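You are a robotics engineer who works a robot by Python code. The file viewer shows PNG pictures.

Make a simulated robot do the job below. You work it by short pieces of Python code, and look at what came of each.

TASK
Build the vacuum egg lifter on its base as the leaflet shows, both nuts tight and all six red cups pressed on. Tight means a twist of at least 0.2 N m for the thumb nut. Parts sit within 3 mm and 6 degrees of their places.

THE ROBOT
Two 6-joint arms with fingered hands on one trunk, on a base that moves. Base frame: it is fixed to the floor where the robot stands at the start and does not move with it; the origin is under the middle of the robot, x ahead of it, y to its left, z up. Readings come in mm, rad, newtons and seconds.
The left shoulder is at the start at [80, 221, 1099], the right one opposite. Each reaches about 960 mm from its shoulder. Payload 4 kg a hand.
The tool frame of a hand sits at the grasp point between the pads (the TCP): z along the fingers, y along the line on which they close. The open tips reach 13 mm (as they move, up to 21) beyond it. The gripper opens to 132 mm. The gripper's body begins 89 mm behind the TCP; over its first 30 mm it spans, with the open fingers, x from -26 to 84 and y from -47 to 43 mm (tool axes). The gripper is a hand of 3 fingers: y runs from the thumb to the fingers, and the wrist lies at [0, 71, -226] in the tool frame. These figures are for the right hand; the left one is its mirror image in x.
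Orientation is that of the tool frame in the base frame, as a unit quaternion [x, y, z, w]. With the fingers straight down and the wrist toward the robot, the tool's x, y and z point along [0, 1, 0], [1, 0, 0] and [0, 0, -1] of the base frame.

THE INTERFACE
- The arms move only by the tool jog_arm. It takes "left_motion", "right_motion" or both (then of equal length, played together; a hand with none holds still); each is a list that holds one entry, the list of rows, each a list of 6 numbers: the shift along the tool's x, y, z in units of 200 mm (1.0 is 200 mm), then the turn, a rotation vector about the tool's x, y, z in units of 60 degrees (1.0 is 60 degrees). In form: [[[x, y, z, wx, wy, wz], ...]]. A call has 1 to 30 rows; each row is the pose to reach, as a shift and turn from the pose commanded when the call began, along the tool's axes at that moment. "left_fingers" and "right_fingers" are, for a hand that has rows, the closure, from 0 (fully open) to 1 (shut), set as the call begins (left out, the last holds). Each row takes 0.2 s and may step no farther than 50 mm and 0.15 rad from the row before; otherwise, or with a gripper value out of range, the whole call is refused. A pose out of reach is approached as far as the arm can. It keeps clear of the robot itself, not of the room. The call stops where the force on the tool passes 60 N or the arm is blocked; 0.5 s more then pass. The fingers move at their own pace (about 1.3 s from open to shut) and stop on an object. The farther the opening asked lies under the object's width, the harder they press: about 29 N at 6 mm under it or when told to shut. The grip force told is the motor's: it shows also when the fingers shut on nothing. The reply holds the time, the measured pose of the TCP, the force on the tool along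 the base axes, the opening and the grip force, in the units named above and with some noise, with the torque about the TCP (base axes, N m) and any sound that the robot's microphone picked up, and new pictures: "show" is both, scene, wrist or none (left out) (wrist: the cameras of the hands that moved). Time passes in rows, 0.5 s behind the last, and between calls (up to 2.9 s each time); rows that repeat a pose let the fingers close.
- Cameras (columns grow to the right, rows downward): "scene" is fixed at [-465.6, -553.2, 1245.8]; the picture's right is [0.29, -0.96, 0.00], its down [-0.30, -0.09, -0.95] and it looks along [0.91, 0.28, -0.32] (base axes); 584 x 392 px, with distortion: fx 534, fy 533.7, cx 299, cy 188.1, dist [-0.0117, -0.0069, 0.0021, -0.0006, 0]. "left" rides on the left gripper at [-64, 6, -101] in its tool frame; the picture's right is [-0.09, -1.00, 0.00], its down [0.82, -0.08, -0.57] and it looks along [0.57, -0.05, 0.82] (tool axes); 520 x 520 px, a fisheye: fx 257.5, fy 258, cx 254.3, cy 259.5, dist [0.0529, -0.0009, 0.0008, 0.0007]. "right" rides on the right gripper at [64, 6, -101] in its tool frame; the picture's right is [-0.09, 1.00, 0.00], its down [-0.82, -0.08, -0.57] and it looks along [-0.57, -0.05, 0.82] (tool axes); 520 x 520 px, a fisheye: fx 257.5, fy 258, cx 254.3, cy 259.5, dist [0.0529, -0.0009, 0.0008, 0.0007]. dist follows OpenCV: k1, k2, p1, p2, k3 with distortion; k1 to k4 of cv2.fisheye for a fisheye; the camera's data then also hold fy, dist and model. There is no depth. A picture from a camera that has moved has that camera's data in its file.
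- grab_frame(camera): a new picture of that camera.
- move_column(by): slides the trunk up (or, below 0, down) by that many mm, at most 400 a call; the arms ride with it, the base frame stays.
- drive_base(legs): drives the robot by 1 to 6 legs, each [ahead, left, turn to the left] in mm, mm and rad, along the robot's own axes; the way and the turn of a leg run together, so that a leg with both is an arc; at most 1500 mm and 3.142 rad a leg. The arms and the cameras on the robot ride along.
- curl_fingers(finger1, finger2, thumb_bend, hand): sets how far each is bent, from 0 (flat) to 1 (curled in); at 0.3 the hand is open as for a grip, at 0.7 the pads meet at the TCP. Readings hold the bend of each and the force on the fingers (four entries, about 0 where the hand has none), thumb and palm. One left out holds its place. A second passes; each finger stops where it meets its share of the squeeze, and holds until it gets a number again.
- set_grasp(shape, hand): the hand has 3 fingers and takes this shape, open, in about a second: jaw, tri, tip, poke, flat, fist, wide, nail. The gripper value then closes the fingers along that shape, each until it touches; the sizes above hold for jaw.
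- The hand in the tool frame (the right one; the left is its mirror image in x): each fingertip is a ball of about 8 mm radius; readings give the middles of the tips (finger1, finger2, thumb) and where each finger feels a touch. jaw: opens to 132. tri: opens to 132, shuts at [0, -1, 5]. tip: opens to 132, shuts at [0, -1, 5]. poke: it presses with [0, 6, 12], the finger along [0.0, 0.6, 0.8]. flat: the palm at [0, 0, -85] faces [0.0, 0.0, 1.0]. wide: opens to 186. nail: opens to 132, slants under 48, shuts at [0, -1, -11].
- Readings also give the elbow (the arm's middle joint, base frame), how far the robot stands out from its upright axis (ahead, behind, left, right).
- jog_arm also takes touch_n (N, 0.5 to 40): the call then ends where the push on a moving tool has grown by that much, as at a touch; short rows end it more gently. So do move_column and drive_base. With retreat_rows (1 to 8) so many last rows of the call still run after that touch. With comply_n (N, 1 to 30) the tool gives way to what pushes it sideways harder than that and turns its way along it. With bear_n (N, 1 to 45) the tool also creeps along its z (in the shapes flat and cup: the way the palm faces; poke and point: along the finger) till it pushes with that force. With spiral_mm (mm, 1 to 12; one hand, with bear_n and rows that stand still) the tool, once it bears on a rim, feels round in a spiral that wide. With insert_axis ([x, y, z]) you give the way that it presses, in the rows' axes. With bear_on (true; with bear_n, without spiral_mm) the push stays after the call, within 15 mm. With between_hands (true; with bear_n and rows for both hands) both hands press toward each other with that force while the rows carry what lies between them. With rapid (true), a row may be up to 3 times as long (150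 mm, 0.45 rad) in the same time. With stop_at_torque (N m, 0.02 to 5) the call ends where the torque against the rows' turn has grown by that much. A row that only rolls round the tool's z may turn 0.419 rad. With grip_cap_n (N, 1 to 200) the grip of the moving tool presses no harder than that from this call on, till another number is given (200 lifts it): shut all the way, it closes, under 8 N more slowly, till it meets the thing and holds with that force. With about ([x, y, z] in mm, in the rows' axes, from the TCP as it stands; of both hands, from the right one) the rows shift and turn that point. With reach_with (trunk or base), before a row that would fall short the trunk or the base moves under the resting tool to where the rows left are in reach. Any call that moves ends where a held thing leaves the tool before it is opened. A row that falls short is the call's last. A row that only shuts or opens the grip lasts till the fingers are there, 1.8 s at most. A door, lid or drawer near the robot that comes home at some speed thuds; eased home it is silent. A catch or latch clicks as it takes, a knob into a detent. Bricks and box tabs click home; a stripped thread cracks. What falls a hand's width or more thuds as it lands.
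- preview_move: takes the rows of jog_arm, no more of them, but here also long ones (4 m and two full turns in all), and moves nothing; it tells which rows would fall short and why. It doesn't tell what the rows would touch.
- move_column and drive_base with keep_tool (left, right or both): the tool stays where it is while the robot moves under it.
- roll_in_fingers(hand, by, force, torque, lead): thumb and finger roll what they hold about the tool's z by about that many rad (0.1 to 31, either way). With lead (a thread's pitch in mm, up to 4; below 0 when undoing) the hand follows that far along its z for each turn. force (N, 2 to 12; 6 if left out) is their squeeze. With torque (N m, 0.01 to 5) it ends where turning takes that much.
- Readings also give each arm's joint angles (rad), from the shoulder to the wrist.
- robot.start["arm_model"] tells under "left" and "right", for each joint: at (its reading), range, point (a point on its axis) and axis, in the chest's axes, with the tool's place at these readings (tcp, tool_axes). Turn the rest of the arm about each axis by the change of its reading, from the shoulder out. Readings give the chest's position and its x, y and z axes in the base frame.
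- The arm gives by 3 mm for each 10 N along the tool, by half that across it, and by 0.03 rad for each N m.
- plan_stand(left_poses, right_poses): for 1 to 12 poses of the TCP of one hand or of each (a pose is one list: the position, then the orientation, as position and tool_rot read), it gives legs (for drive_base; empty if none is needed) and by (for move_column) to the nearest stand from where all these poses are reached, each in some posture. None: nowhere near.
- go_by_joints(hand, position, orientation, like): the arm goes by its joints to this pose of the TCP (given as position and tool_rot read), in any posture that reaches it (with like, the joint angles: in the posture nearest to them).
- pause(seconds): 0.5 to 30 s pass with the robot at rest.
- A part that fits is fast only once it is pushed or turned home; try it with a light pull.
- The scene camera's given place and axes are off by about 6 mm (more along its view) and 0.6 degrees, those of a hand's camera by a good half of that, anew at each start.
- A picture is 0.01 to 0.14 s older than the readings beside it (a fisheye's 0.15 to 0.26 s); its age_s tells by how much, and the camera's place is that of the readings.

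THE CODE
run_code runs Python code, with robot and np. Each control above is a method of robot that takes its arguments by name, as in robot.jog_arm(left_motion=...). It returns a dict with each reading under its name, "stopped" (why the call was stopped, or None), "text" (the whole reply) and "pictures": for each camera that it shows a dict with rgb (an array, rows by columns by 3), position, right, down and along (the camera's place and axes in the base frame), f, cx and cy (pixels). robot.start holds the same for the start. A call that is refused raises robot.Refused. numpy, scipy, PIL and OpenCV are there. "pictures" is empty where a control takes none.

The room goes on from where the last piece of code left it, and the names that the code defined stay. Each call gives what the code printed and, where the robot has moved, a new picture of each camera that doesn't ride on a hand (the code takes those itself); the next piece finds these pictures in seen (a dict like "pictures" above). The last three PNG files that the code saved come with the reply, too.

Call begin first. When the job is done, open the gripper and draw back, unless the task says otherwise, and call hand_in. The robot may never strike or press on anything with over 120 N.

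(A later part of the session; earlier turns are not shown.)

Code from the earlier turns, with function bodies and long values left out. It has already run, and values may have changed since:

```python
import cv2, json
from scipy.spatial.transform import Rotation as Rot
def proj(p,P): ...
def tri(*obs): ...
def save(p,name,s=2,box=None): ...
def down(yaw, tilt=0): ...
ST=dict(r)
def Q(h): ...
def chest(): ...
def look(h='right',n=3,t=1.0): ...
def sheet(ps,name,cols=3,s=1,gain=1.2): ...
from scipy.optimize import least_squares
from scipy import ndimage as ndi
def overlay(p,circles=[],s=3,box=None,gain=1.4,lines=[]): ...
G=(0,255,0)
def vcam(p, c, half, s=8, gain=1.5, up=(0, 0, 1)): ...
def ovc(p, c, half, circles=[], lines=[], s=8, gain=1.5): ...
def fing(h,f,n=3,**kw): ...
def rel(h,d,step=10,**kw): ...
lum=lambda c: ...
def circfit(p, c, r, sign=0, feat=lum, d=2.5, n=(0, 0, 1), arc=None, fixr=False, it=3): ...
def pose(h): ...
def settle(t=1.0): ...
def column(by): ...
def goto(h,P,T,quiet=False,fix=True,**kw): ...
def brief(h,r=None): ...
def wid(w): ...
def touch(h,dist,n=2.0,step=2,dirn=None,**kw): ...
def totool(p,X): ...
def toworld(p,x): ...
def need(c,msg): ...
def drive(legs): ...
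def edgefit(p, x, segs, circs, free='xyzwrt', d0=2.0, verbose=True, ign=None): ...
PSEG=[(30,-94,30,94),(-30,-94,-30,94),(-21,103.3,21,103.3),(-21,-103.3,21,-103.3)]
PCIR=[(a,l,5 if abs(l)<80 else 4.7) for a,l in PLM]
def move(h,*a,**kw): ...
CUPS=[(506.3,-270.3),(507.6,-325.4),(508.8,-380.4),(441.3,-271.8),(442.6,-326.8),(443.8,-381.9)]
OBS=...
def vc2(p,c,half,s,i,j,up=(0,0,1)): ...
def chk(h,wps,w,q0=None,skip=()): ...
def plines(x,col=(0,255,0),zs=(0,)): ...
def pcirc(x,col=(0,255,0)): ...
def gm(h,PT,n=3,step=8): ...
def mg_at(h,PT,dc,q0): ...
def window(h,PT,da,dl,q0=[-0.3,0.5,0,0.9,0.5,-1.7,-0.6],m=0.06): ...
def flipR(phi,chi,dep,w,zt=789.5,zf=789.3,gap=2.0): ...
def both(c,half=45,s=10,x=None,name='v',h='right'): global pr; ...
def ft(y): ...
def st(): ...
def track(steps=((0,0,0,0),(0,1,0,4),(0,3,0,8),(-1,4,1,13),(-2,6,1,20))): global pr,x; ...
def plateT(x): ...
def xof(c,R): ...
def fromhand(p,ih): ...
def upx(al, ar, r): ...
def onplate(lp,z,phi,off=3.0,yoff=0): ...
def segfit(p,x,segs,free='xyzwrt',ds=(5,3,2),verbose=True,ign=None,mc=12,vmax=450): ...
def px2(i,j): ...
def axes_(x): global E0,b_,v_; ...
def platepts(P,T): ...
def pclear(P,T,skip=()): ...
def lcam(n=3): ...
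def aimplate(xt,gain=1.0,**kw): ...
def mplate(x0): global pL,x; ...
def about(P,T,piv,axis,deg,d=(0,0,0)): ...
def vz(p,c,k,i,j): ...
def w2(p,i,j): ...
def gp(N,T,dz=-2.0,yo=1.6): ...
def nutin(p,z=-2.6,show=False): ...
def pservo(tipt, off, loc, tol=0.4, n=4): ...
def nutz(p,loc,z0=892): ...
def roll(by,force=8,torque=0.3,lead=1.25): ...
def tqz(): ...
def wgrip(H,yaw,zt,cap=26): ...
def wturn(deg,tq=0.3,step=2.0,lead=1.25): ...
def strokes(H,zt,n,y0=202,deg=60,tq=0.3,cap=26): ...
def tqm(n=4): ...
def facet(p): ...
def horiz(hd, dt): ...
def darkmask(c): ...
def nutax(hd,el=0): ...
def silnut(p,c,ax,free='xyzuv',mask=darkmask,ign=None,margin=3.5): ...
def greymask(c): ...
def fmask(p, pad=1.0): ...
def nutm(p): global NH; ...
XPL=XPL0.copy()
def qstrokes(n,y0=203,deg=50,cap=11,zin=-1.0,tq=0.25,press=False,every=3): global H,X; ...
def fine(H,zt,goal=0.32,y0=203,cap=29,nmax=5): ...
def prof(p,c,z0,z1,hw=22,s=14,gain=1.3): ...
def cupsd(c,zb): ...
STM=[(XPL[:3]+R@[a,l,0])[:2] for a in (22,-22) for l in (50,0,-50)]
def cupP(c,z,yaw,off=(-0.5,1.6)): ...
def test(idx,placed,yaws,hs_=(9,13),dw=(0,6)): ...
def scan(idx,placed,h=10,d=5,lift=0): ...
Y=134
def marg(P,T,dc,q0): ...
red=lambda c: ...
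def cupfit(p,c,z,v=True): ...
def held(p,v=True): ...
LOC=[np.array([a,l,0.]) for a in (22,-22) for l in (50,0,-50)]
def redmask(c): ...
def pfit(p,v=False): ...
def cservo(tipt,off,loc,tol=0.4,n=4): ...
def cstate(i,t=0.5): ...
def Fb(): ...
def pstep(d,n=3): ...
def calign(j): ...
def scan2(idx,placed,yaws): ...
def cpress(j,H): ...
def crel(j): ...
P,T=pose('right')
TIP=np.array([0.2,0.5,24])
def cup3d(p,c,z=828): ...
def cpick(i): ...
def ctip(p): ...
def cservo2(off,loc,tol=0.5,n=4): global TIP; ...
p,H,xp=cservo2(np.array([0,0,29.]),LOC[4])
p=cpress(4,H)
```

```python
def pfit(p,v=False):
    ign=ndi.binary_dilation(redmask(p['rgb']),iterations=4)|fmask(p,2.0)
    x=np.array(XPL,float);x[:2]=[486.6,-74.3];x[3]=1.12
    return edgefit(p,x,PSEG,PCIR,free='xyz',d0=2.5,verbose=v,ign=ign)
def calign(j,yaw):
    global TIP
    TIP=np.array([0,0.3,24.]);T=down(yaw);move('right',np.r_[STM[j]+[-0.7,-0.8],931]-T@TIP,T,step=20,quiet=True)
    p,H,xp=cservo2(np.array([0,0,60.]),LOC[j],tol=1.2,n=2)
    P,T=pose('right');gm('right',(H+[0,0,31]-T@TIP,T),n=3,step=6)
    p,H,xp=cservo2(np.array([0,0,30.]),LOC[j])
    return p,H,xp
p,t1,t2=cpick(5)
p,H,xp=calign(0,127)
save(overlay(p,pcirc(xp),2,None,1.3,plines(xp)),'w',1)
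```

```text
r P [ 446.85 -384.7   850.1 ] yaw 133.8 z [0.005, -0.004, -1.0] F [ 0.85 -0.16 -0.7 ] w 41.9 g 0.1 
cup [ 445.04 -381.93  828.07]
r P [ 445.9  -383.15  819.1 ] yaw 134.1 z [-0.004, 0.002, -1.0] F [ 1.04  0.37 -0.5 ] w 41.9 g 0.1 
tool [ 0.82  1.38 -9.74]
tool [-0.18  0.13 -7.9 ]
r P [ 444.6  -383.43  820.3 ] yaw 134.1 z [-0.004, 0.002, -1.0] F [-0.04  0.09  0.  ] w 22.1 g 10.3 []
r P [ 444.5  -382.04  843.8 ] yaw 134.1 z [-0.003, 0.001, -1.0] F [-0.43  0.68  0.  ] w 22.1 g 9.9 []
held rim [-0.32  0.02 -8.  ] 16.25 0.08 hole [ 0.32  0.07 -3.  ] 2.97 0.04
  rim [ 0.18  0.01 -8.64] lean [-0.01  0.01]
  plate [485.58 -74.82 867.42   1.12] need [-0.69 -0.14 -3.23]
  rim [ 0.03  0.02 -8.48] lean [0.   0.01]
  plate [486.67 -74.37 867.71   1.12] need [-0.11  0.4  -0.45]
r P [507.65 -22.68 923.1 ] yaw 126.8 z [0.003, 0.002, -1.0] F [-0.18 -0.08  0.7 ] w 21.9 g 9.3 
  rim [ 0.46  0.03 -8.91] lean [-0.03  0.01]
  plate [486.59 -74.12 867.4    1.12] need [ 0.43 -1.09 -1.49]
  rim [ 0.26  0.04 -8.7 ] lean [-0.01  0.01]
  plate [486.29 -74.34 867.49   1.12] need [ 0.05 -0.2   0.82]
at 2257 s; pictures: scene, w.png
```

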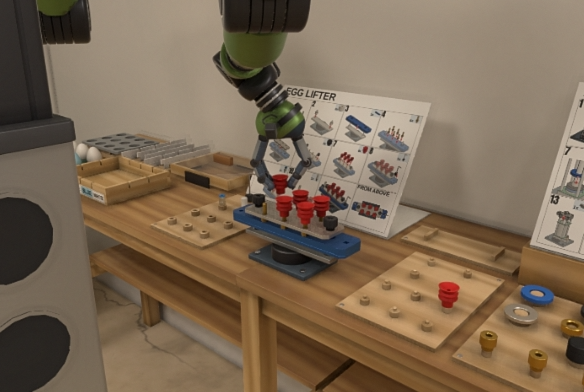

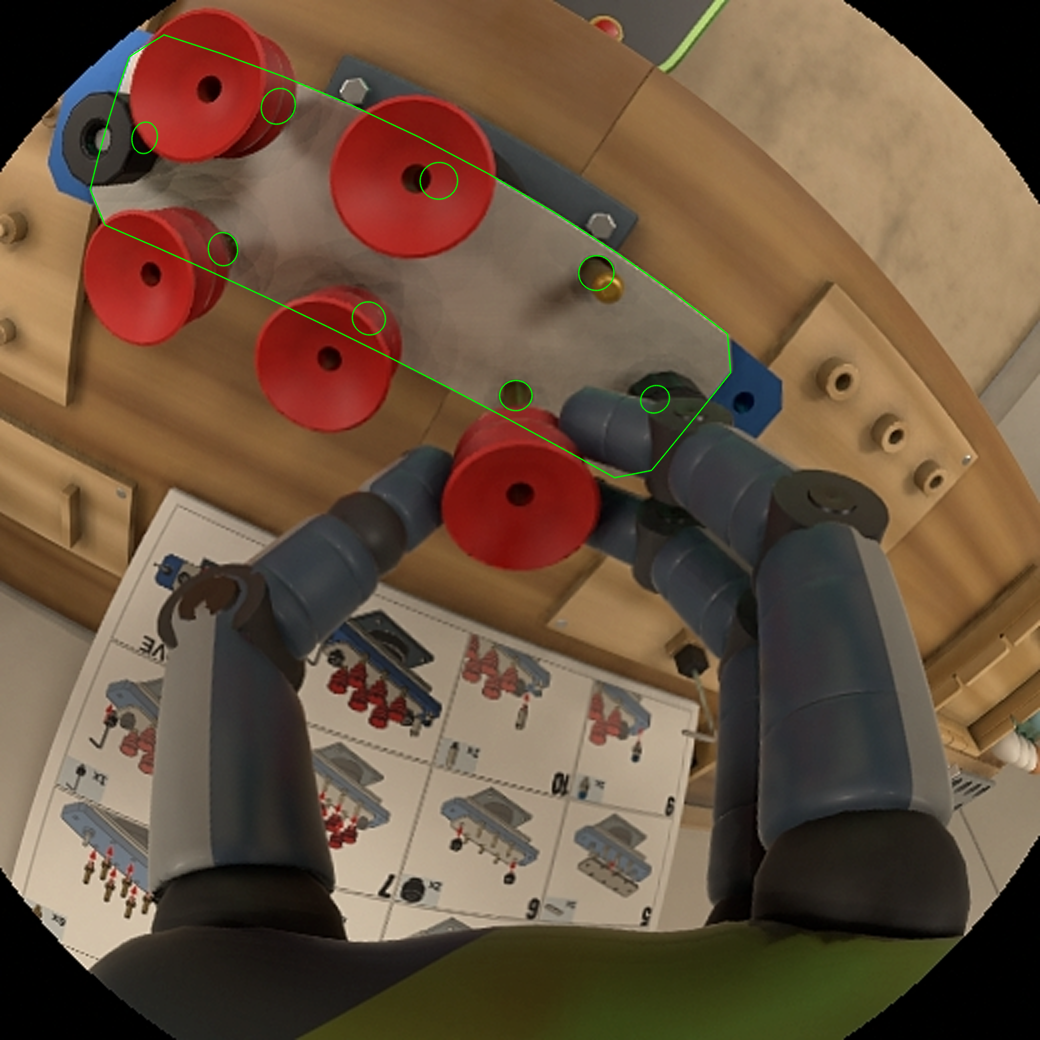

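```python
p=cpress(0,H);save(p,'w0',1)
p,t1,t2=cpick(2)
p,H,xp=calign(3,132)
save(overlay(p,pcirc(xp),2,None,1.3,plines(xp)),'w',1)
```

```text
r P [508.39 -24.99 904.3 ] yaw 126.9 z [0.005, 0.003, -1.0] F [ 1.17  1.98 -0.3 ] w 21.9 g 9.4 []
pressed 8 [0.39 1.29 8.1 ] ['heard: snap']
held rim [-1.02 -0.12 -8.  ] 16.37 0.06 hole [-0.25 -0.08 -3.  ] 2.99 0.05
  tip-hole [0.43 0.04 7.62] F [1.08 1.94 7.9 ] w 22.2 9.8
pull 6 [ 1.67  0.45 -3.9 ] []
r P [507.76 -25.06 942.  ] yaw 126.9 z [0.002, 0.004, -1.0] F [-0.65 -0.74 -0.2 ] w 30.6 g 0.1 []
r P [ 510.13 -383.65  851.  ] yaw 133.8 z [0.003, -0.008, -1.0] F [-0.05 -0.13 -0.1 ] w 42.0 g 0.1 
cup [ 509.67 -381.56  827.63]
r P [ 510.31 -383.79  821.5 ] yaw 133.8 z [0.003, -0.008, -1.0] F [ 0.53 -0.42 -0.2 ] w 42.0 g 0.0 
tool [-1.09  1.48 -7.47]
tool [ 1.07  1.49 -7.87]
r P [ 509.92 -381.77  820.2 ] yaw 133.8 z [0.003, -0.008, -1.0] F [ 0.22 -0.01 -0.6 ] w 21.3 g 6.6 []
r P [ 509.63 -382.34  844.6 ] yaw 133.8 z [0.003, -0.008, -1.0] F [-0.3   0.41  0.2 ] w 21.3 g 7.0 []
held rim [-1.08  0.31 -8.  ] 16.29 0.08 hole [-0.34  0.38 -3.  ] 2.98 0.05
  rim [ 0.19  0.11 -9.49] lean [-0.03  0.  ]
  plate [486.56 -74.21 867.36   1.12] need [ 1.32  2.27 -4.08]
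  rim [-0.47  0.11 -8.75] lean [ 0. -0.]
  plate [487.23 -74.63 867.21   1.12] need [ 0.27  0.09 -0.63]
r P [463.8  -24.71 922.8 ] yaw 132.1 z [-0.001, 0.002, -1.0] F [-0.18 -0.08  0.  ] w 20.6 g 6.9 
  rim [-0.8   0.16 -8.38] lean [ 0.01 -0.01]
  plate [486.91 -75.12 866.88   1.12] need [ 0.3  -1.26 -0.65]
  rim [-0.39  0.18 -8.86] lean [-0.   -0.01]
  plate [487.19 -74.48 867.36   1.12] need [ 0.02  0.65 -0.51]
  rim [-0.4  -0.01 -8.91] lean [ 0.04 -0.01]
  plate [487.18 -74.31 867.39   1.12] need [ 0.51  1.14 -0.48]
  rim [ 0.09 -0.04 -9.49] lean [0.01 0.01]
  plate [487.   -74.52 867.86   1.12] need [-0.35 -0.03 -0.18]
at 2317 s; pictures: scene, w0.png, w.png
```

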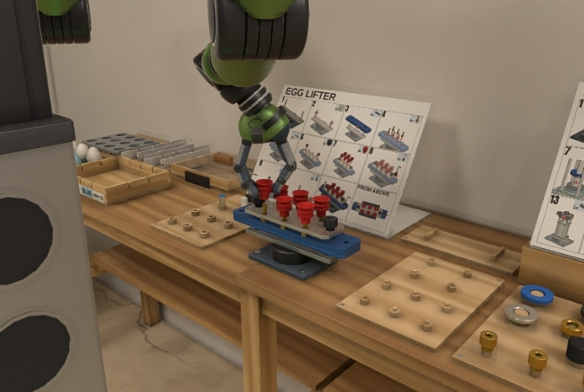

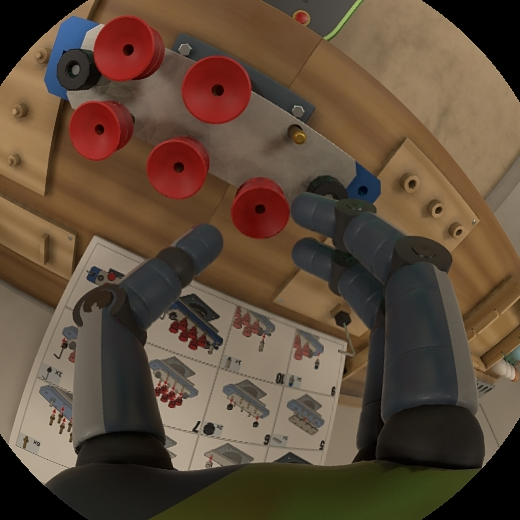

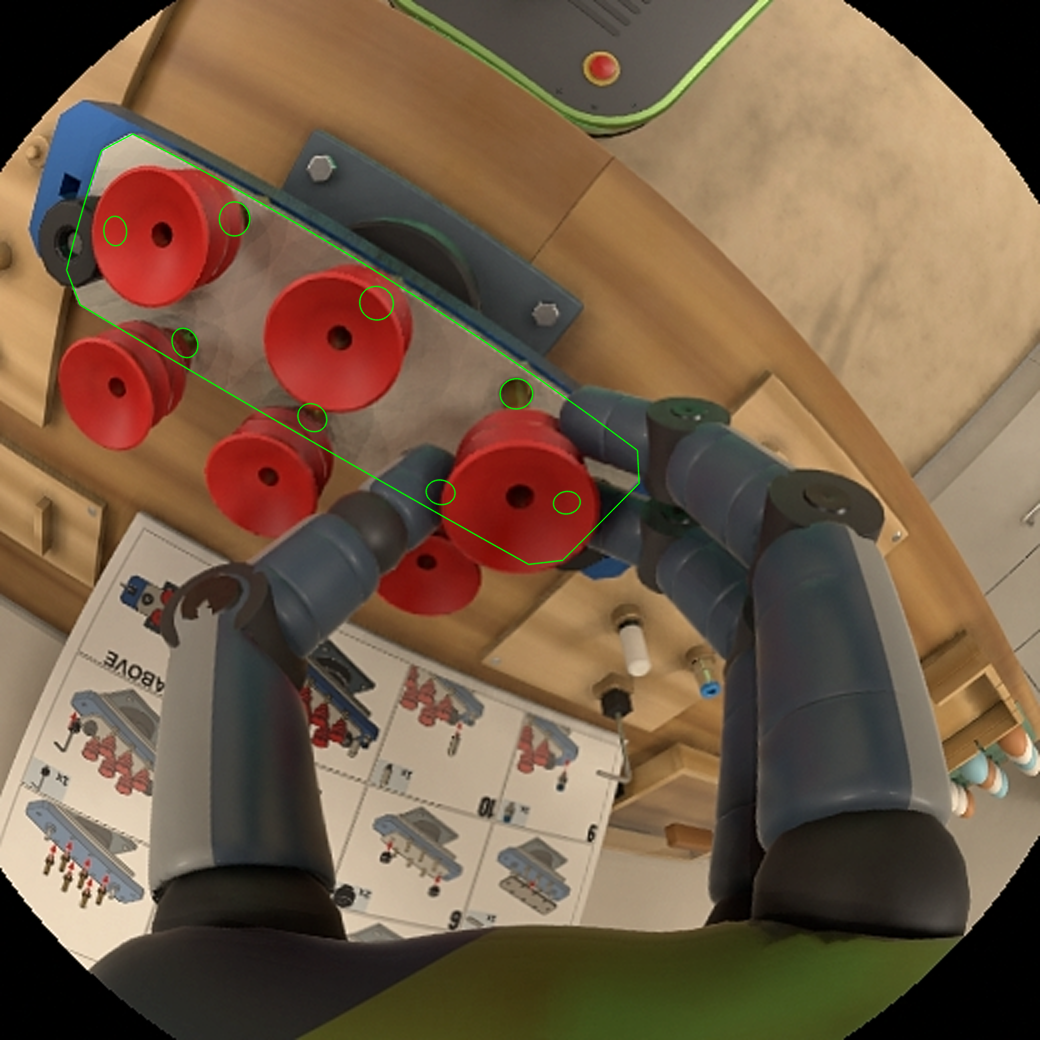

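```python
p=cpress(3,H)
P,T=pose('right');move('right',[P[0],P[1],965],T,step=15,quiet=True)
move('right',[530,-40,975],down(140),step=15,quiet=True);fing('right',0.0,n=6)
p=look();xp=pfit(p,True)
for j in range(6):
    H=xp[:3]+plateT(xp)@LOC[j];c=cup3d(p,H,H[2]+44);print(j,c-H)
save(p,'w',2)
```

```text
r P [465.03 -23.8  910.6 ] yaw 132.1 z [-0.002, -0.001, -1.0] F [-0.46 -0.43  1.  ] w 21.7 g 8.8 ["stopped in row 11 (right hand): the force on the tool changed by as much as was asked; the commanded pose now lies on the row's line, as far along as the tool got"]
   F [-0.15 -0.4   0.6 ]
r P [464.7  -24.51 909.9 ] yaw 132.1 z [-0.001, 0.002, -1.0] F [ 1.12 -0.03  1.3 ] w 21.5 g 10.0 ["stopped in row 4 (right hand): the force on the tool changed by as much as was asked; the commanded pose now lies on the row's line, as far along as the tool got"]
   F [ 0.36 -0.05  2.  ]
r P [465.28 -24.34 908.8 ] yaw 132.1 z [-0.002, -0.001, -1.0] F [ 0.04 -0.09  2.2 ] w 21.6 g 9.9 ["stopped in row 4 (right hand): the force on the tool changed by as much as was asked; the commanded pose now lies on the row's line, as far along as the tool got"]
   F [1.08 0.06 1.3 ]
Traceback (most recent call last):
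  File "code240", line 2, in <module>
    p=cpress(3,H)
  File "code233", line 9, in cpress
    need(d<2,'not down')
    ~~~~^^^^^^^^^^^^^^^^
  File "code72", line 5, in need
    if not c: raise Halt(msg)
              ^^^^^^^^^^^^^^^
Halt: not down
at 2324 s; pictures: scene
```

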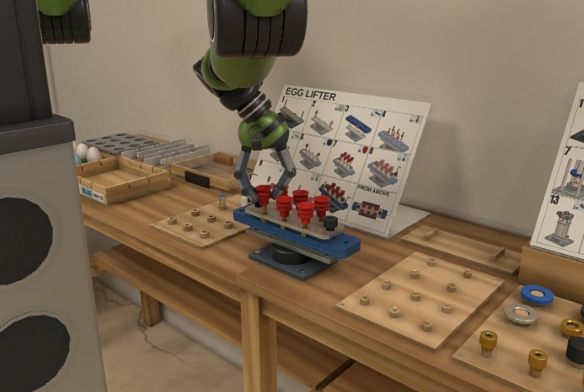

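```python
p,H=cstate(3);t=ctip(p);print(t,toworld(p,t)-H, ST['right_wrist_torque'] if 'right_wrist_torque' in ST else '', ST['right_touch'])
xp=pfit(p,True)
for j in (4,5,1,2):
    Hj=xp[:3]+plateT(xp)@LOC[j];c=cup3d(p,Hj,Hj[2]+44);print(j,c-Hj)
save(ovc(p,H+[0,0,25],50,pcirc(xp),s=9),'w',1)
```

```text
held rim [-1.36  0.46 -8.  ] 16.28 0.11 hole [-0.63  0.41 -3.  ] 3.02 0.05
  tip-hole [-0.05  1.3  18.71] F [ 0.37 -1.04  0.9 ] w 20.5 7.6
  rim [-1.06  0.42 -8.59] lean [ 0.03 -0.  ]
[-0.51  0.38 24.91] [ 0.39  2.12 17.81]  [[8.7, 13.6, 6.3], [-7.7, 12.8, 5.7], [-0.8, -13.3, 4.0]]
edge [487.12 -74.87 866.59   1.12   0.     0.  ] 89 med 0.16
4 [ 0.85 -0.24 42.04]
5 [ 0.97 -0.9  42.1 ]
1 [ 7.   -1.95 36.79]
2 [ 1.35 -0.52 42.16]
at 2325 s; pictures: scene, w.png
```

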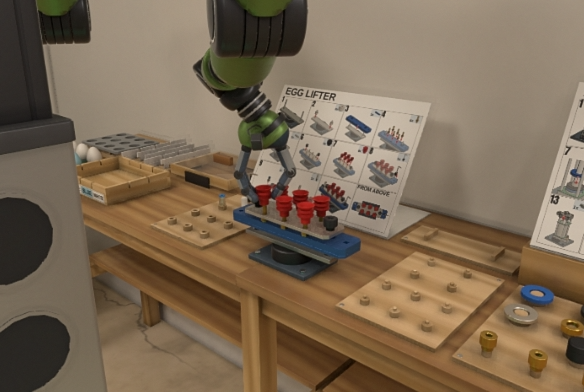

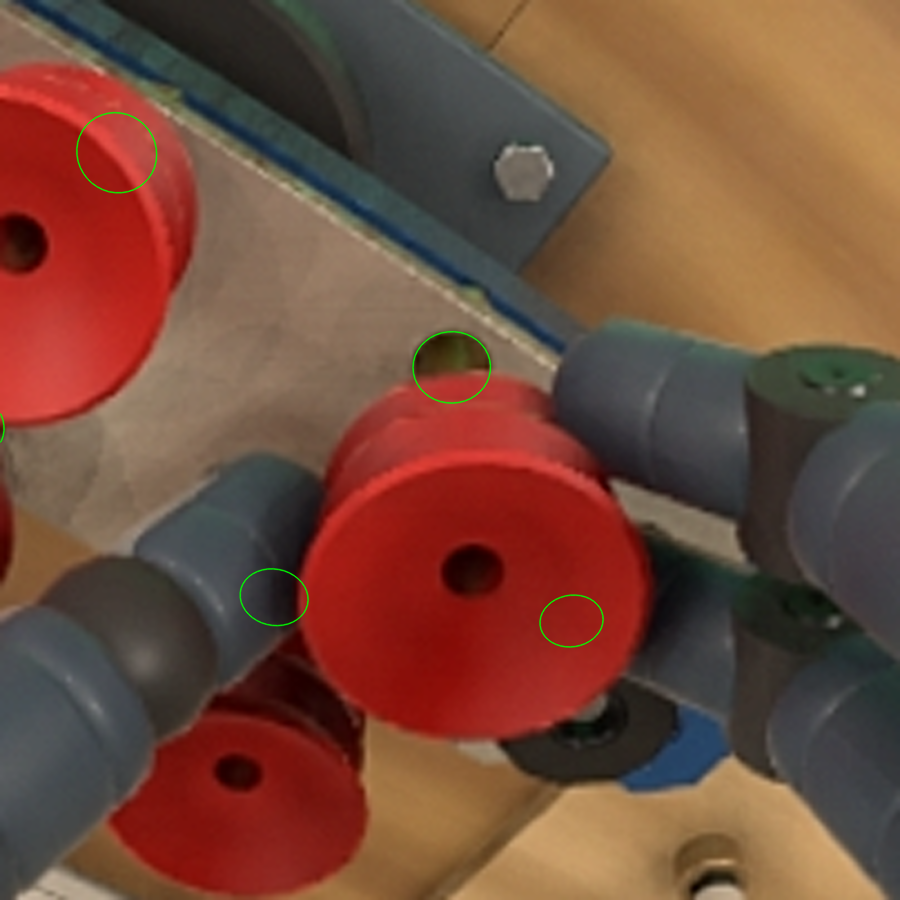

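```python
rel('right',[-0.2,-1.6,0.3],quiet=True);p,H=cstate(3);TIP=ctip(p);print(toworld(p,TIP)-H)
p=cpress(3,H)
P,T=pose('right');move('right',[P[0],P[1],965],T,step=15,quiet=True)
move('right',[530,-40,975],down(140),step=15,quiet=True);fing('right',0.0,n=6)
p=look();xp=pfit(p,True)
for j in range(6):
    H=xp[:3]+plateT(xp)@LOC[j];c=cup3d(p,H,H[2]+42);print(j,c-H)
save(p,'w',2)
```

```text
held rim [-1.09  0.4  -8.  ] 16.42 0.14 hole [-0.53  0.39 -3.  ] 3.0 0.05
  tip-hole [ 0.27  0.27 18.59] F [0.06 0.58 0.2 ] w 20.5 6.5
  rim [-0.03  0.37 -9.59] lean [-0.02  0.01]
[ 0.55  1.08 18.7 ]
r P [465.57 -25.2  904.5 ] yaw 132.1 z [-0.002, -0.001, -1.0] F [-0.35  0.28  0.4 ] w 20.5 g 7.2 []
pressed 8 [-1.01 -0.91  9.  ] ['heard: snap']
held rim [-2.28 -0.2  -8.  ] 16.56 0.09 hole [-1.59 -0.18 -3.  ] 3.03 0.05
  tip-hole [1.31 1.36 7.55] F [-0.88 -0.96  9.  ] w 21.4 10.6
pull 6 [-0.27 -0.13 -2.9 ] []
r P [465.15 -24.3  942.2 ] yaw 132.1 z [-0.002, 0.006, -1.0] F [ 0.04 -0.31  0.2 ] w 31.3 g 0.0 []
edge [486.64 -74.32 867.39   1.12   0.     0.  ] 53 med 0.15
0 [ 0.43  1.45 40.19]
1 [ 0.45  0.19 42.4 ]
2 [ 0.81 -0.12 40.19]
3 [ 0.26  0.77 41.7 ]
4 [-0.33  0.43 40.7 ]
5 [ 0.31  0.38 41.8 ]
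at 2352 s; pictures: scene, w.png
```

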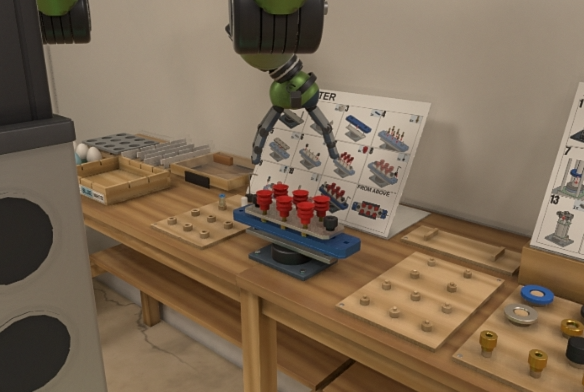

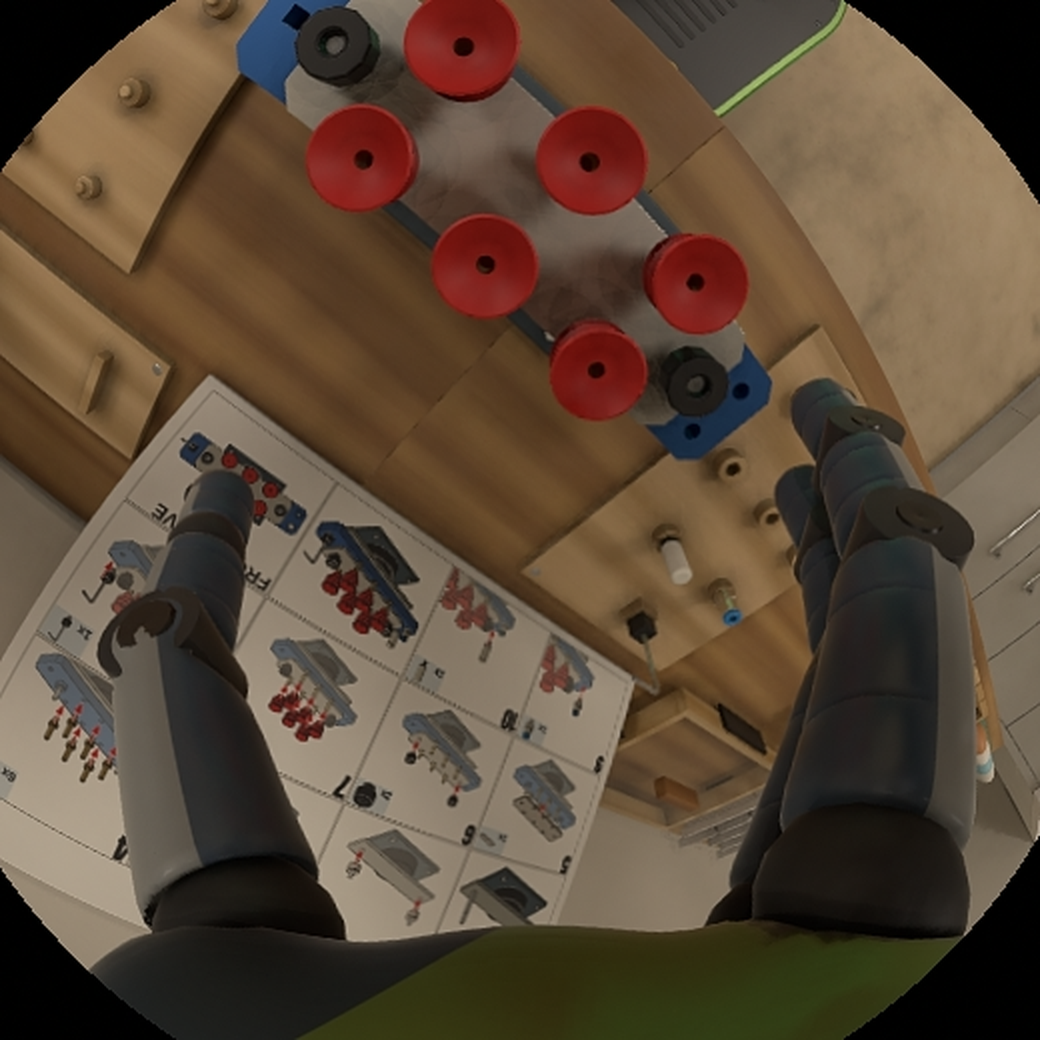

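```python
q0=Q('right');print(q0,chest()[0],Q('left'),pose('left')[0])
def tg_(y): return [(np.array(P,float),down(y)) for P in ([622,189,815],[622,189,950],[490.6,-196.5,868],[490.6,-196.5,980])]
for y in (180,):
  for da in (0,40):
    for dl in (80,140,200,260):
      for dz in (-150,-80,0):
        o=[marg(P,T,np.array([da,dl,dz]),q0)[:2] for P,T in tg_(y)];print(y,da,dl,dz,o)
```

```text
[-0.9   0.49  0.    1.08 -0.71 -1.58 -1.56] [  49.71 -199.59 1551.9 ] [ 1.1   0.46  0.    2.    1.06 -1.7  -2.59] [ 505.98  307.44 1353.  ]
180 0 80 -150 [(-1, 4), (0.37, 4), (0.32, 7), (0.22, 7)]
180 0 80 -80 [(-1, 4), (-1, 4), (0.39, 7), (0.28, 7)]
180 0 80 0 [(-1, 4), (-1, 4), (0.5, 7), (0.36, 7)]
180 0 140 -150 [(-1, 4), (0.74, 7), (0.15, 7), (0.08, 7)]
180 0 140 -80 [(-1, 4), (0.65, 4), (0.2, 7), (0.13, 7)]
180 0 140 0 [(-1, 4), (-1, 4), (0.27, 7), (0.18, 7)]
180 0 200 -150 [(0.73, 4), (0.62, 7), (-1, 7), (-1, 7)]
180 0 200 -80 [(-1, 4), (0.72, 7), (-1, 7), (-1, 7)]
180 0 200 0 [(-1, 4), (0.64, 4), (-1, 7), (-1, 7)]
180 0 260 -150 [(0.7, 7), (0.52, 7), (-1, 7), (-1, 7)]
180 0 260 -80 [(0.65, 4), (0.6, 7), (-1, 7), (-1, 7)]
180 0 260 0 [(-1, 4), (0.73, 7), (-1, 7), (-1, 7)]
180 40 80 -150 [(-1, 4), (0.72, 4), (0.38, 7), (0.23, 4)]
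180 40 80 -80 [(-1, 4), (0.26, 4), (0.46, 7), (0.34, 7)]
180 40 80 0 [(-1, 4), (-1, 4), (0.57, 7), (0.42, 7)]
180 40 140 -150 [(0.55, 4), (0.66, 6), (0.2, 7), (0.12, 7)]
180 40 140 -80 [(-1, 4), (0.84, 6), (0.25, 7), (0.17, 7)]
180 40 140 0 [(-1, 4), (0.41, 4), (0.33, 7), (0.22, 7)]
180 40 200 -150 [(0.85, 7), (0.61, 6), (-1, 7), (-1, 7)]
180 40 200 -80 [(0.52, 4), (0.73, 7), (-1, 7), (-1, 7)]
180 40 200 0 [(-1, 4), (0.87, 4), (0.01, 7), (-1, 7)]
180 40 260 -150 [(0.72, 7), (0.54, 7), (-1, 7), (-1, 7)]
180 40 260 -80 [(0.87, 7), (0.62, 7), (-1, 7), (-1, 7)]
180 40 260 0 [(-1, 4), (0.75, 7), (-1, 7), (-1, 7)]
at 2352 s; pictures: none, as the robot has not moved
```

```python
P,T=pose('right')
wps=[(P,T),(np.array([560,-60,1130.]),down(150))]
chk('right',wps,132)
move('right',*wps[1],step=25,quiet=True)
column(-150);brief('right')
drive([[0,240,0]]);brief('right');print(Q('right'))
P,T=pose('right')
wps=[(P,T),(np.array([622,189,930.]),down(180)),(np.array([622,189,815.]),down(180))]
chk('right',wps,30,skip=('feel',))
```

```text
to [ 560.  -60. 1130.] margin 0.24 [('on3', (51.9, 'f1')), ('on0', (60.3, 'f1'))]
r P [559.63 -62.22 979.6 ] yaw 150.0 z [-0.0, -0.003, -1.0] F [-0.76  0.2  -0.1 ] w 130.6 g 0.0 
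[] [59.5, 10.9, -0.439] [  51.77   37.82 1402.2 ]
r P [560.47 178.04 978.6 ] yaw 150.2 z [-0.0, -0.006, -1.0] F [-0.71  0.33 -0.3 ] w 130.6 g 0.2 
[-0.82  0.51  0.    1.5  -0.69 -1.76 -2.03]
to [622. 189. 930.] margin 0.27 [('sil', (91.8, 'f1')), ('leaf', (92.4, 't')), ('fit', (99.7, 'f2'))]
to [622. 189. 815.] margin 0.59 [('fit', (10.1, 'f2')), ('ltray', (13.0, 'f1')), ('sil', (21.6, 'f1')), ('leaf', (78.3, 't'))]
at 2361 s; pictures: scene
```

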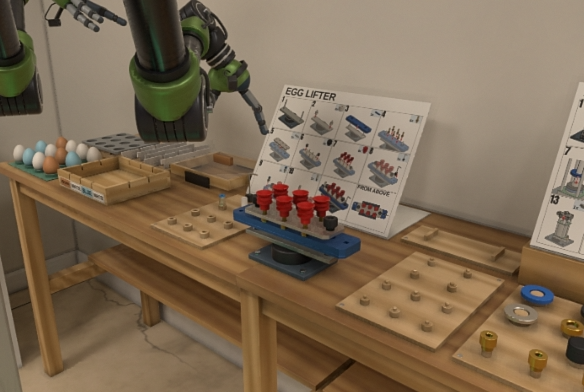

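```python
fing('right',wid(50),n=5)
goto('right',[622,189,900],down(180),step=20)
pA=look()
goto('right',[600,170,895],down(140),step=15)
pB=look()
c=[621.7,189.3,830]
sheet([vcam(pA,c,45,s=7),vcam(pB,c,45,s=7)],'c',2,gain=1);save(pA,'w',2)
```

```text
r P [621.87 188.8  899.5 ] yaw 179.8 z [0.003, -0.002, -1.0] F [ 1.42 -0.44 -0.6 ] w 50.2 g 0.2 
r P [600.31 169.26 894.9 ] yaw 140.2 z [0.003, -0.0, -1.0] F [ 0.19  0.31 -0.9 ] w 50.2 g 0.1
at 2373 s; pictures: scene, c.png, w.png
```

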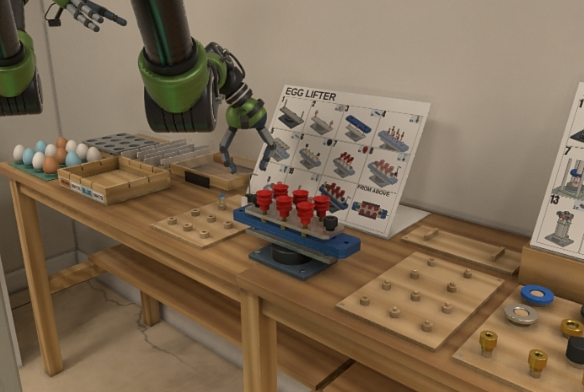

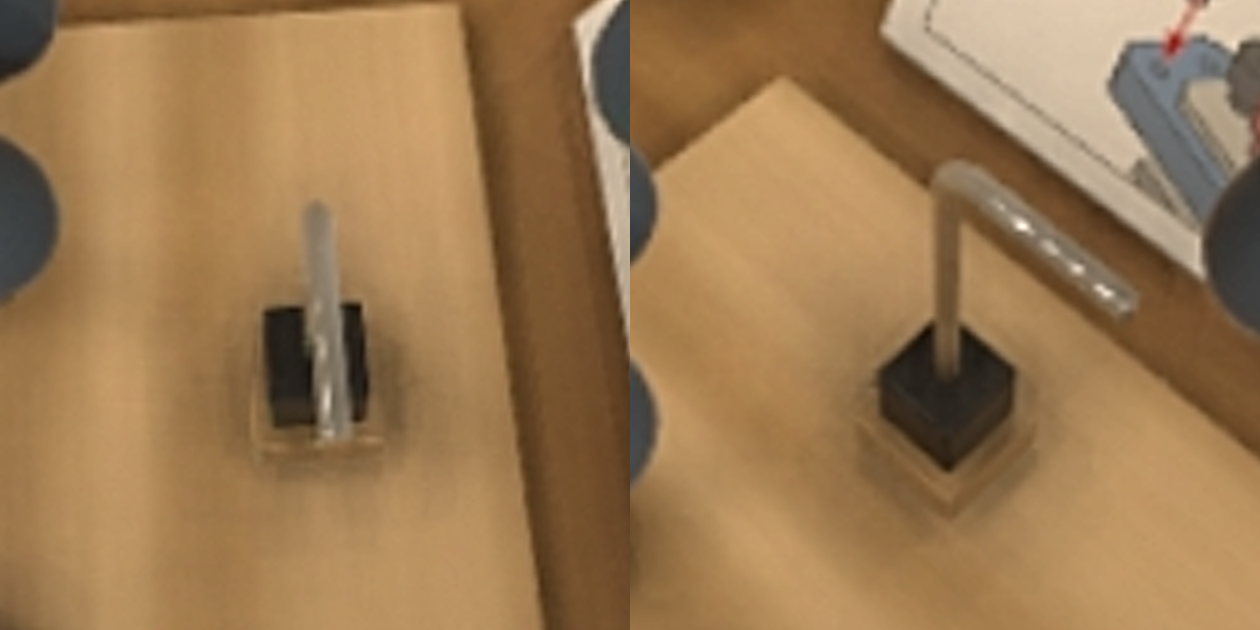

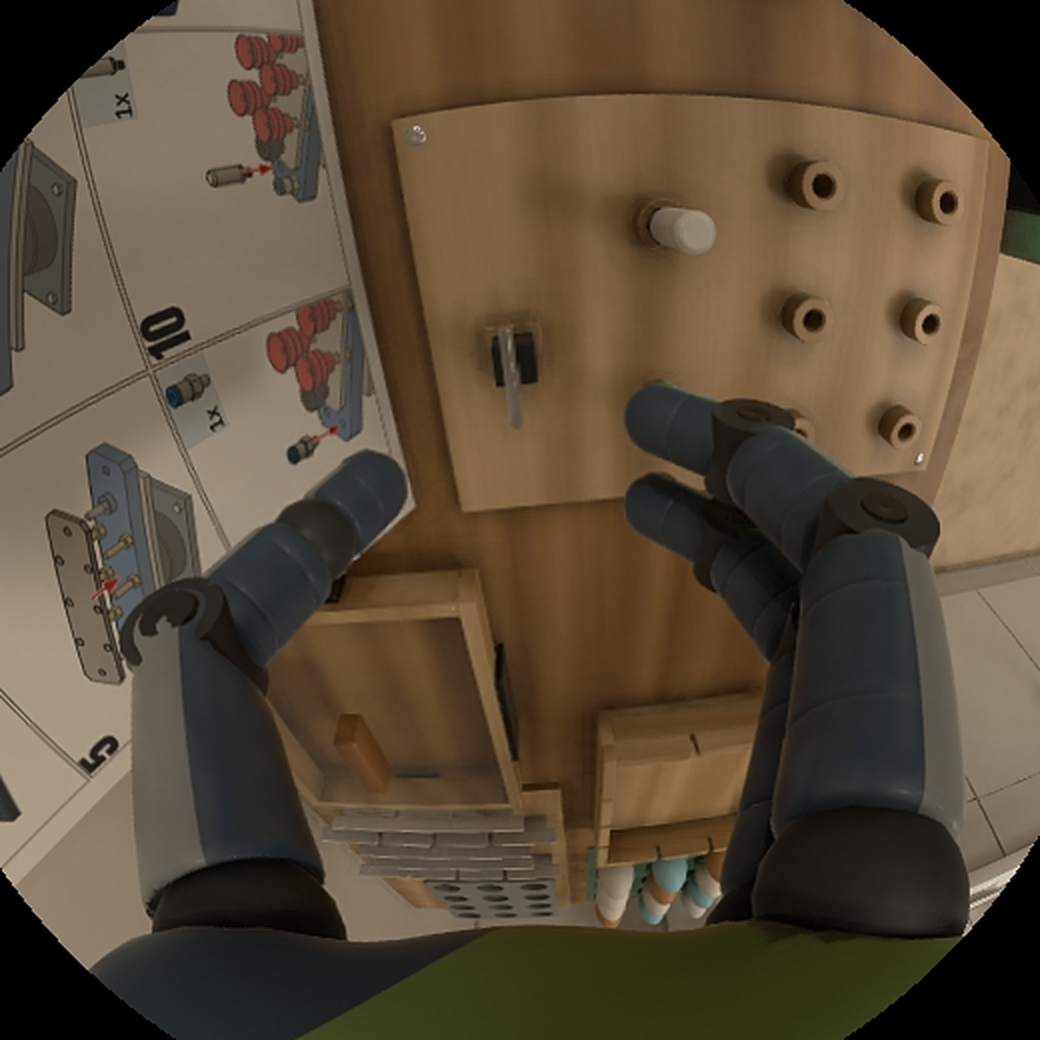

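```python
def boxc(x):
    a=np.radians(x[2]);R=np.array([[np.cos(a),-np.sin(a)],[np.sin(a),np.cos(a)]])
    return {(sa,sl,k):np.r_[x[:2]+R@[sa*x[3],sl*x[4]],x[5+k]] for sa in (-1,1) for sl in (-1,1) for k in (0,1)}
ob=[(pB,(-1,1,1),248,378),(pB,(1,-1,1),387,375),(pB,(-1,-1,1),319,428),(pB,(-1,-1,0),319,470),(pB,(-1,1,0),252,415),(pB,(1,-1,0),384,412),
    (pA,(-1,1,1),263,310),(pA,(1,1,1),361,302),(pA,(-1,-1,1),270,398),(pA,(1,-1,1),368,392),(pA,(-1,-1,0),274,425),(pA,(1,-1,0),367,421)]
uv=[vc2(p_,c,45,7,i,j) for p_,k,i,j in ob]
def f(x):
    B=boxc(x);return np.concatenate([proj(o[0],B[o[1]])[0]-np.array(u[1:3],float) for o,u in zip(ob,uv)])
s=least_squares(f,[621.7,189.3,0,7.5,7.5,798,812]);print(s.x,np.abs(s.fun).max())
print(tri(vc2(pA,c,45,7,317,212),vc2(pB,c,45,7,325,175)),tri(vc2(pA,c,45,7,335,430),vc2(pB,c,45,7,497,308)))
```

```text
[621.91 189.35   1.61   7.6    7.42 796.52 812.2 ] 1.5536065726610673
(array([621.94, 188.38, 865.92]), [0.5, 0.5]) (array([622.51, 162.18, 866.57]), [0.7, 0.7])
at 2373 s; pictures: none, as the robot has not moved
```

```python
FY=1.3
def fmodel(b,R):
    # b: centre of the block's top, R: its axes (a,l,z)
    C=np.array([[sa*7.5,sl*7.5,z] for sa in(-1,1) for sl in(-1,1) for z in (0,-15)])@R.T+b
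    W=np.array([[0,0,0],[0,0,54],[0,-27,54]])@R.T+b
    return C,W
def Rz(d): return Rot.from_euler('z',d,degrees=True).as_matrix()
def blockfit(p,b,R,free='xyw',thr=None,ign=None):
    b=np.array(b,float);C,W=fmodel(b,R);uv=proj(p,C);lo=uv.min(0).astype(int)-8;hi=uv.max(0).astype(int)+8
    U,V=np.meshgrid(np.arange(lo[0],hi[0]),np.arange(lo[1],hi[1]));X=np.c_[U.ravel(),V.ravel()].astype(float)
    L=lum(p['rgb'][V.ravel(),U.ravel()].astype(float))
    m=np.zeros((520,520),np.uint8)
    for A_,B_ in ((W[0],W[1]),(W[1],W[2])):
        for s_ in np.linspace(0,1,30):
            Q_=A_+(B_-A_)*s_;u,v=proj(p,Q_)[0];cv2.circle(m,(int(round(u)),int(round(v))),int(round(3.6*p['f']/np.linalg.norm(Q_-p['position']))),1,-1)
    ok=~((m>0)|(fmask(p,1.0) if ign is None else ign))[V.ravel(),U.ravel()]
    keys='xyzwrt';idx=[keys.index(k) for k in free]
    def par(y):
        z=np.zeros(6);z[idx]=y;return b+z[:3],Rot.from_rotvec(np.radians([z[4],z[5],z[3]])).as_matrix()@R
    hull=cv2.convexHull(uv.astype(np.float32),returnPoints=False)[:,0]
    def sd(y):
        q=proj(p,fmodel(*par(y))[0])[hull];c=q.mean(0);ds=[]
        for A_,B_ in zip(q,np.roll(q,-1,0)):
            n=np.array([B_[1]-A_[1],A_[0]-B_[0]]);n/=np.linalg.norm(n);n*=np.sign(n@(A_-c));ds.append((X-A_)@n)
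        return np.max(ds,0)
    y=np.zeros(len(idx));d=sd(y);li=np.median(L[ok&(d<-3)]);lo_=np.median(L[ok&(d>3)]);t=np.clip((lo_-L)/(lo_-li),0,1)
    for sg in (1.5,0.6):
        k=ok&(abs(sd(y))<5)
        y=least_squares(lambda y:np.r_[(1/(1+np.exp(np.clip(sd(y)[k]/sg,-30,30)))-t[k]),0.02*y],y,diff_step=None,loss='soft_l1',f_scale=0.3).x
    return par(y)
def fdraw(p,b,R,half=45,s=7):
    C,W=fmodel(b,R);ln=[(W,(0,255,255))]+[(C[[k,2+k,6+k,4+k,k]],G) for k in (0,1)]
    return ovc(p,b+[0,0,15],half,[],ln,s=s)
def yawof(R): return np.degrees(np.arctan2(R[1,0],R[0,0]))
for p_ in (pA,pB):
    b,R=blockfit(p_,[621.9,189.3,812.3],Rz(FY));print(b,yawof(R))
fing('right',wid(34),n=4,grip_cap_n=5)
TF=down(180+FY)
move('right',[621.9,189.3,895],TF,quiet=True)
gm('right',(np.array([622.2,189.3,835]),TF),n=3,step=6)
p=look(t=0.5);b,R=blockfit(p,b,Rz(FY));print(b,yawof(R),totool(p,b))
save(fdraw(p,b,R,s=10),'w',1)
```

```text
[621.49 189.31 812.3 ] 1.087883019770431
[621.13 188.5  812.3 ] 1.7925513635654085
r P [623.64 189.52 835.  ] yaw 181.3 z [0.001, -0.006, -1.0] F [-0.05 -0.36  0.  ] w 33.3 g 0.1 
[622.17 188.99 812.3 ] 0.7597106325145059 [ 0.42  0.15 22.67]
at 2380 s; pictures: scene, w.png
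```

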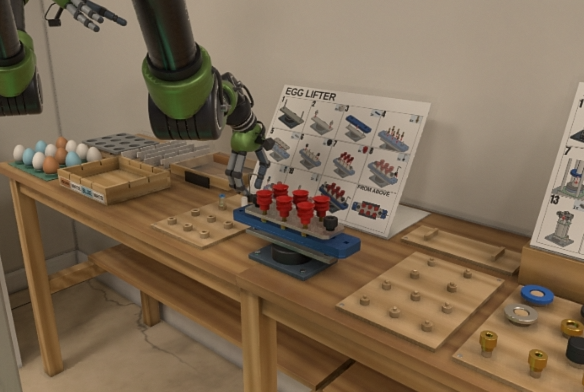

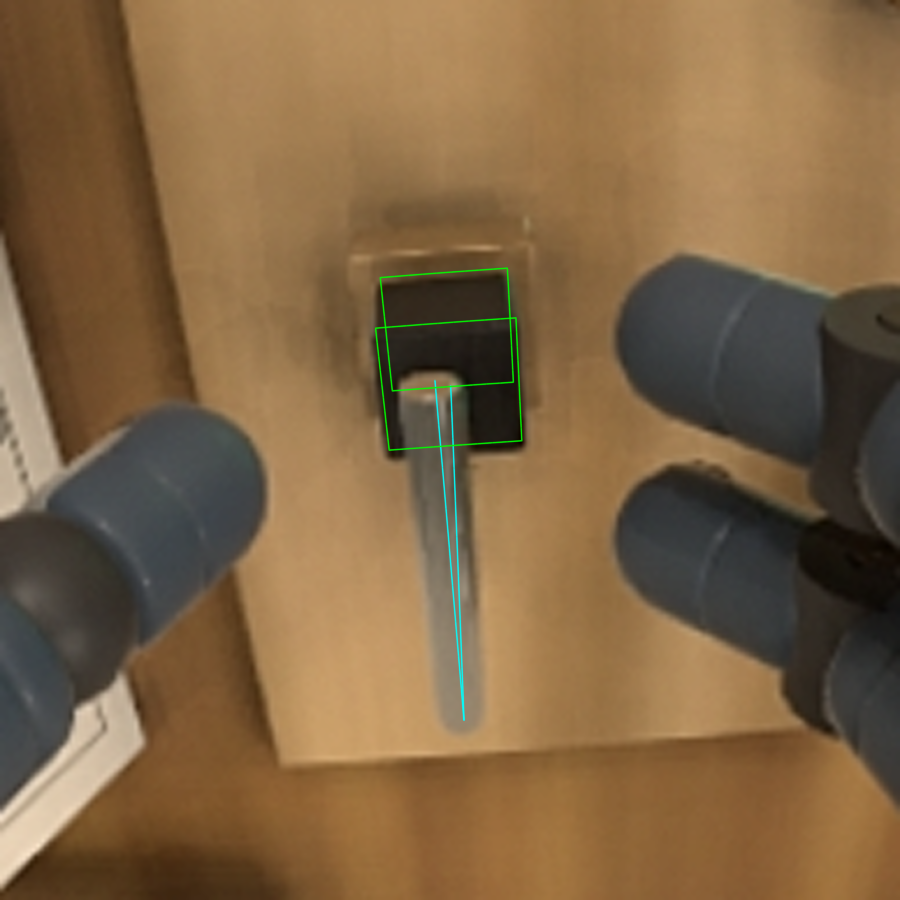

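```python
tg=np.array([0.0,0.4,1.2])
gm('right',(b+[0,0.3,0]-TF@tg,TF),n=3,step=4)
for k in range(2):
    p=look(t=0.5);b,R=blockfit(p,b,Rz(FY));t=totool(p,b);print(b,yawof(R),t)
    if np.linalg.norm((t-tg)[:2])<0.8 and abs((t-tg)[2])<1: break
    rel('right',TF@(t-tg)*0.8,quiet=True)
i0=fdraw(p,b,R,s=7)
fing('right',1,n=8,grip_cap_n=5);r=fing('right',1,n=4,grip_cap_n=10);brief('right',r);st()
p=look(t=0.5);b,R=blockfit(p,b,Rz(FY));print(b,yawof(R),totool(p,b))
sheet([i0,fdraw(p,b,R,s=7)],'w',2,gain=1)
```

```text
r P [622.87 190.92 813.3 ] yaw 181.3 z [-0.001, 0.003, -1.0] F [-0.15 -0.4   0.3 ] w 33.3 g 0.2 
[621.33 189.38 812.3 ] 1.7541349407746467 [1.19 0.92 1.36]
[622.03 189.25 812.3 ] 0.6939990257175388 [-0.46  0.07  0.79]
r P [620.74 189.82 812.4 ] yaw 181.3 z [-0.001, 0.003, -1.0] F [-0.94  0.12  0.  ] w 12.7 g 9.6 []
  w 12.7 g 9.6 ff [4.0, 5.5, 0.1, 0.0, 8.7, 0.0] tips [[11.9, 13.9, 4.7], [-11.7, 13.1, 4.6], [-0.1, -13.8, 3.7]] F [-0.94  0.12  0.  ] Tq [0.03 0.04 0.01]
[808.45 808.6  809.46] [[8.6, 8.4, 4.9], [-8.5, 8.5, 5.4], [0.3, -6.5, 3.0]]
[620.01 187.35 812.3 ] 8.139509977811027 [1.97 1.56 0.53]
at 2389 s; pictures: scene, w.png
```

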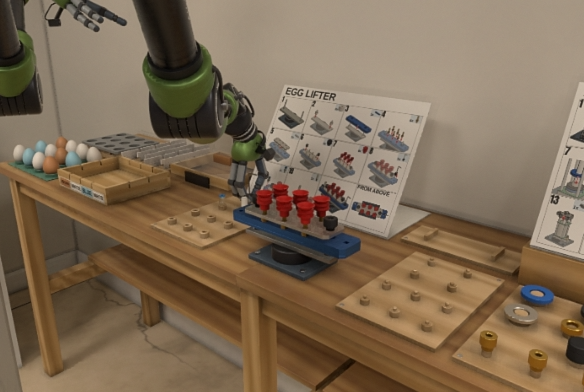

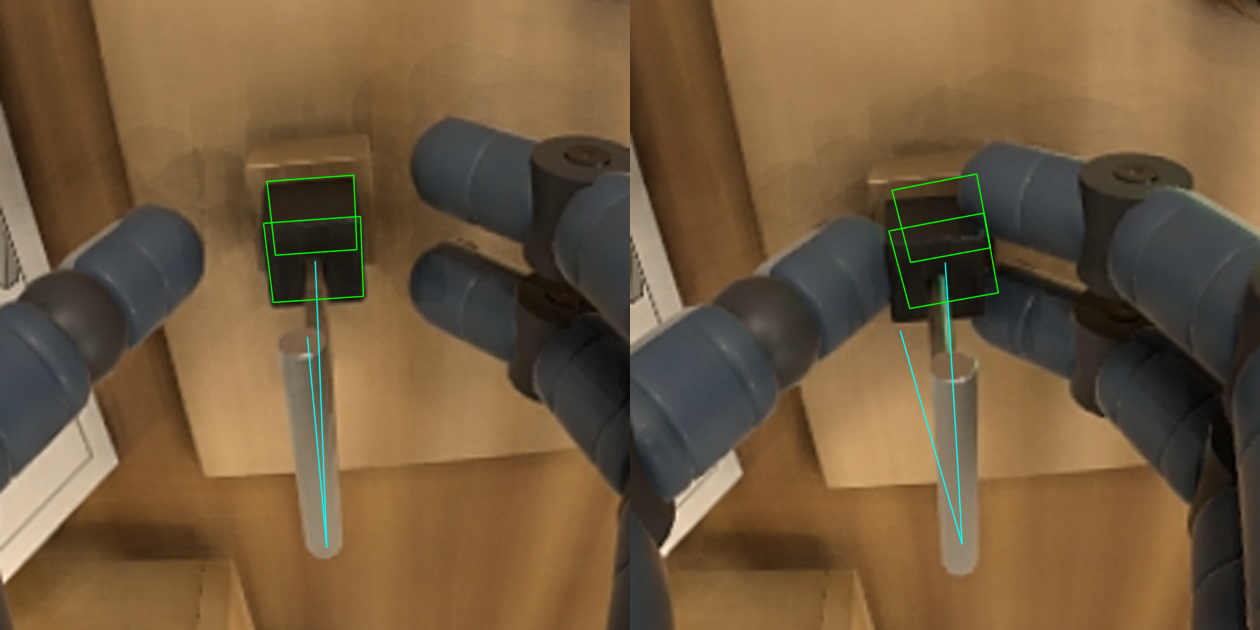

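```python
pG=p
r=touch('right',21,n=5,step=3,dirn=[0,0,1]);need(not r['stopped'],'lift')
rel('right',[0,0,60],step=12,quiet=True)
p=look(n=5);st();pH=p
cH=toworld(p,[0,0.4,-8])
save(vcam(p,cH,42,s=12,gain=1.9),'w',1)
```

```text
r P [621.82 188.45 834.6 ] yaw 181.2 z [-0.002, 0.004, -1.0] F [-0.24 -0.44  0.8 ] w 13.5 g 9.8 []
  w 13.5 g 9.1 ff [3.8, 5.6, 0.1, 0.0, 9.0, 0.0] tips [[11.8, 12.2, 4.6], [-11.3, 13.2, 5.0], [-0.1, -13.8, 3.7]] F [1.08 0.28 0.4 ] Tq [ 0.01 -0.02  0.  ]
[889.4  889.06 890.32] [[6.8, 9.3, 3.3], [-8.8, 8.4, 4.9], [-0.3, -7.2, 2.5]]
at 2394 s; pictures: scene, w.png
```

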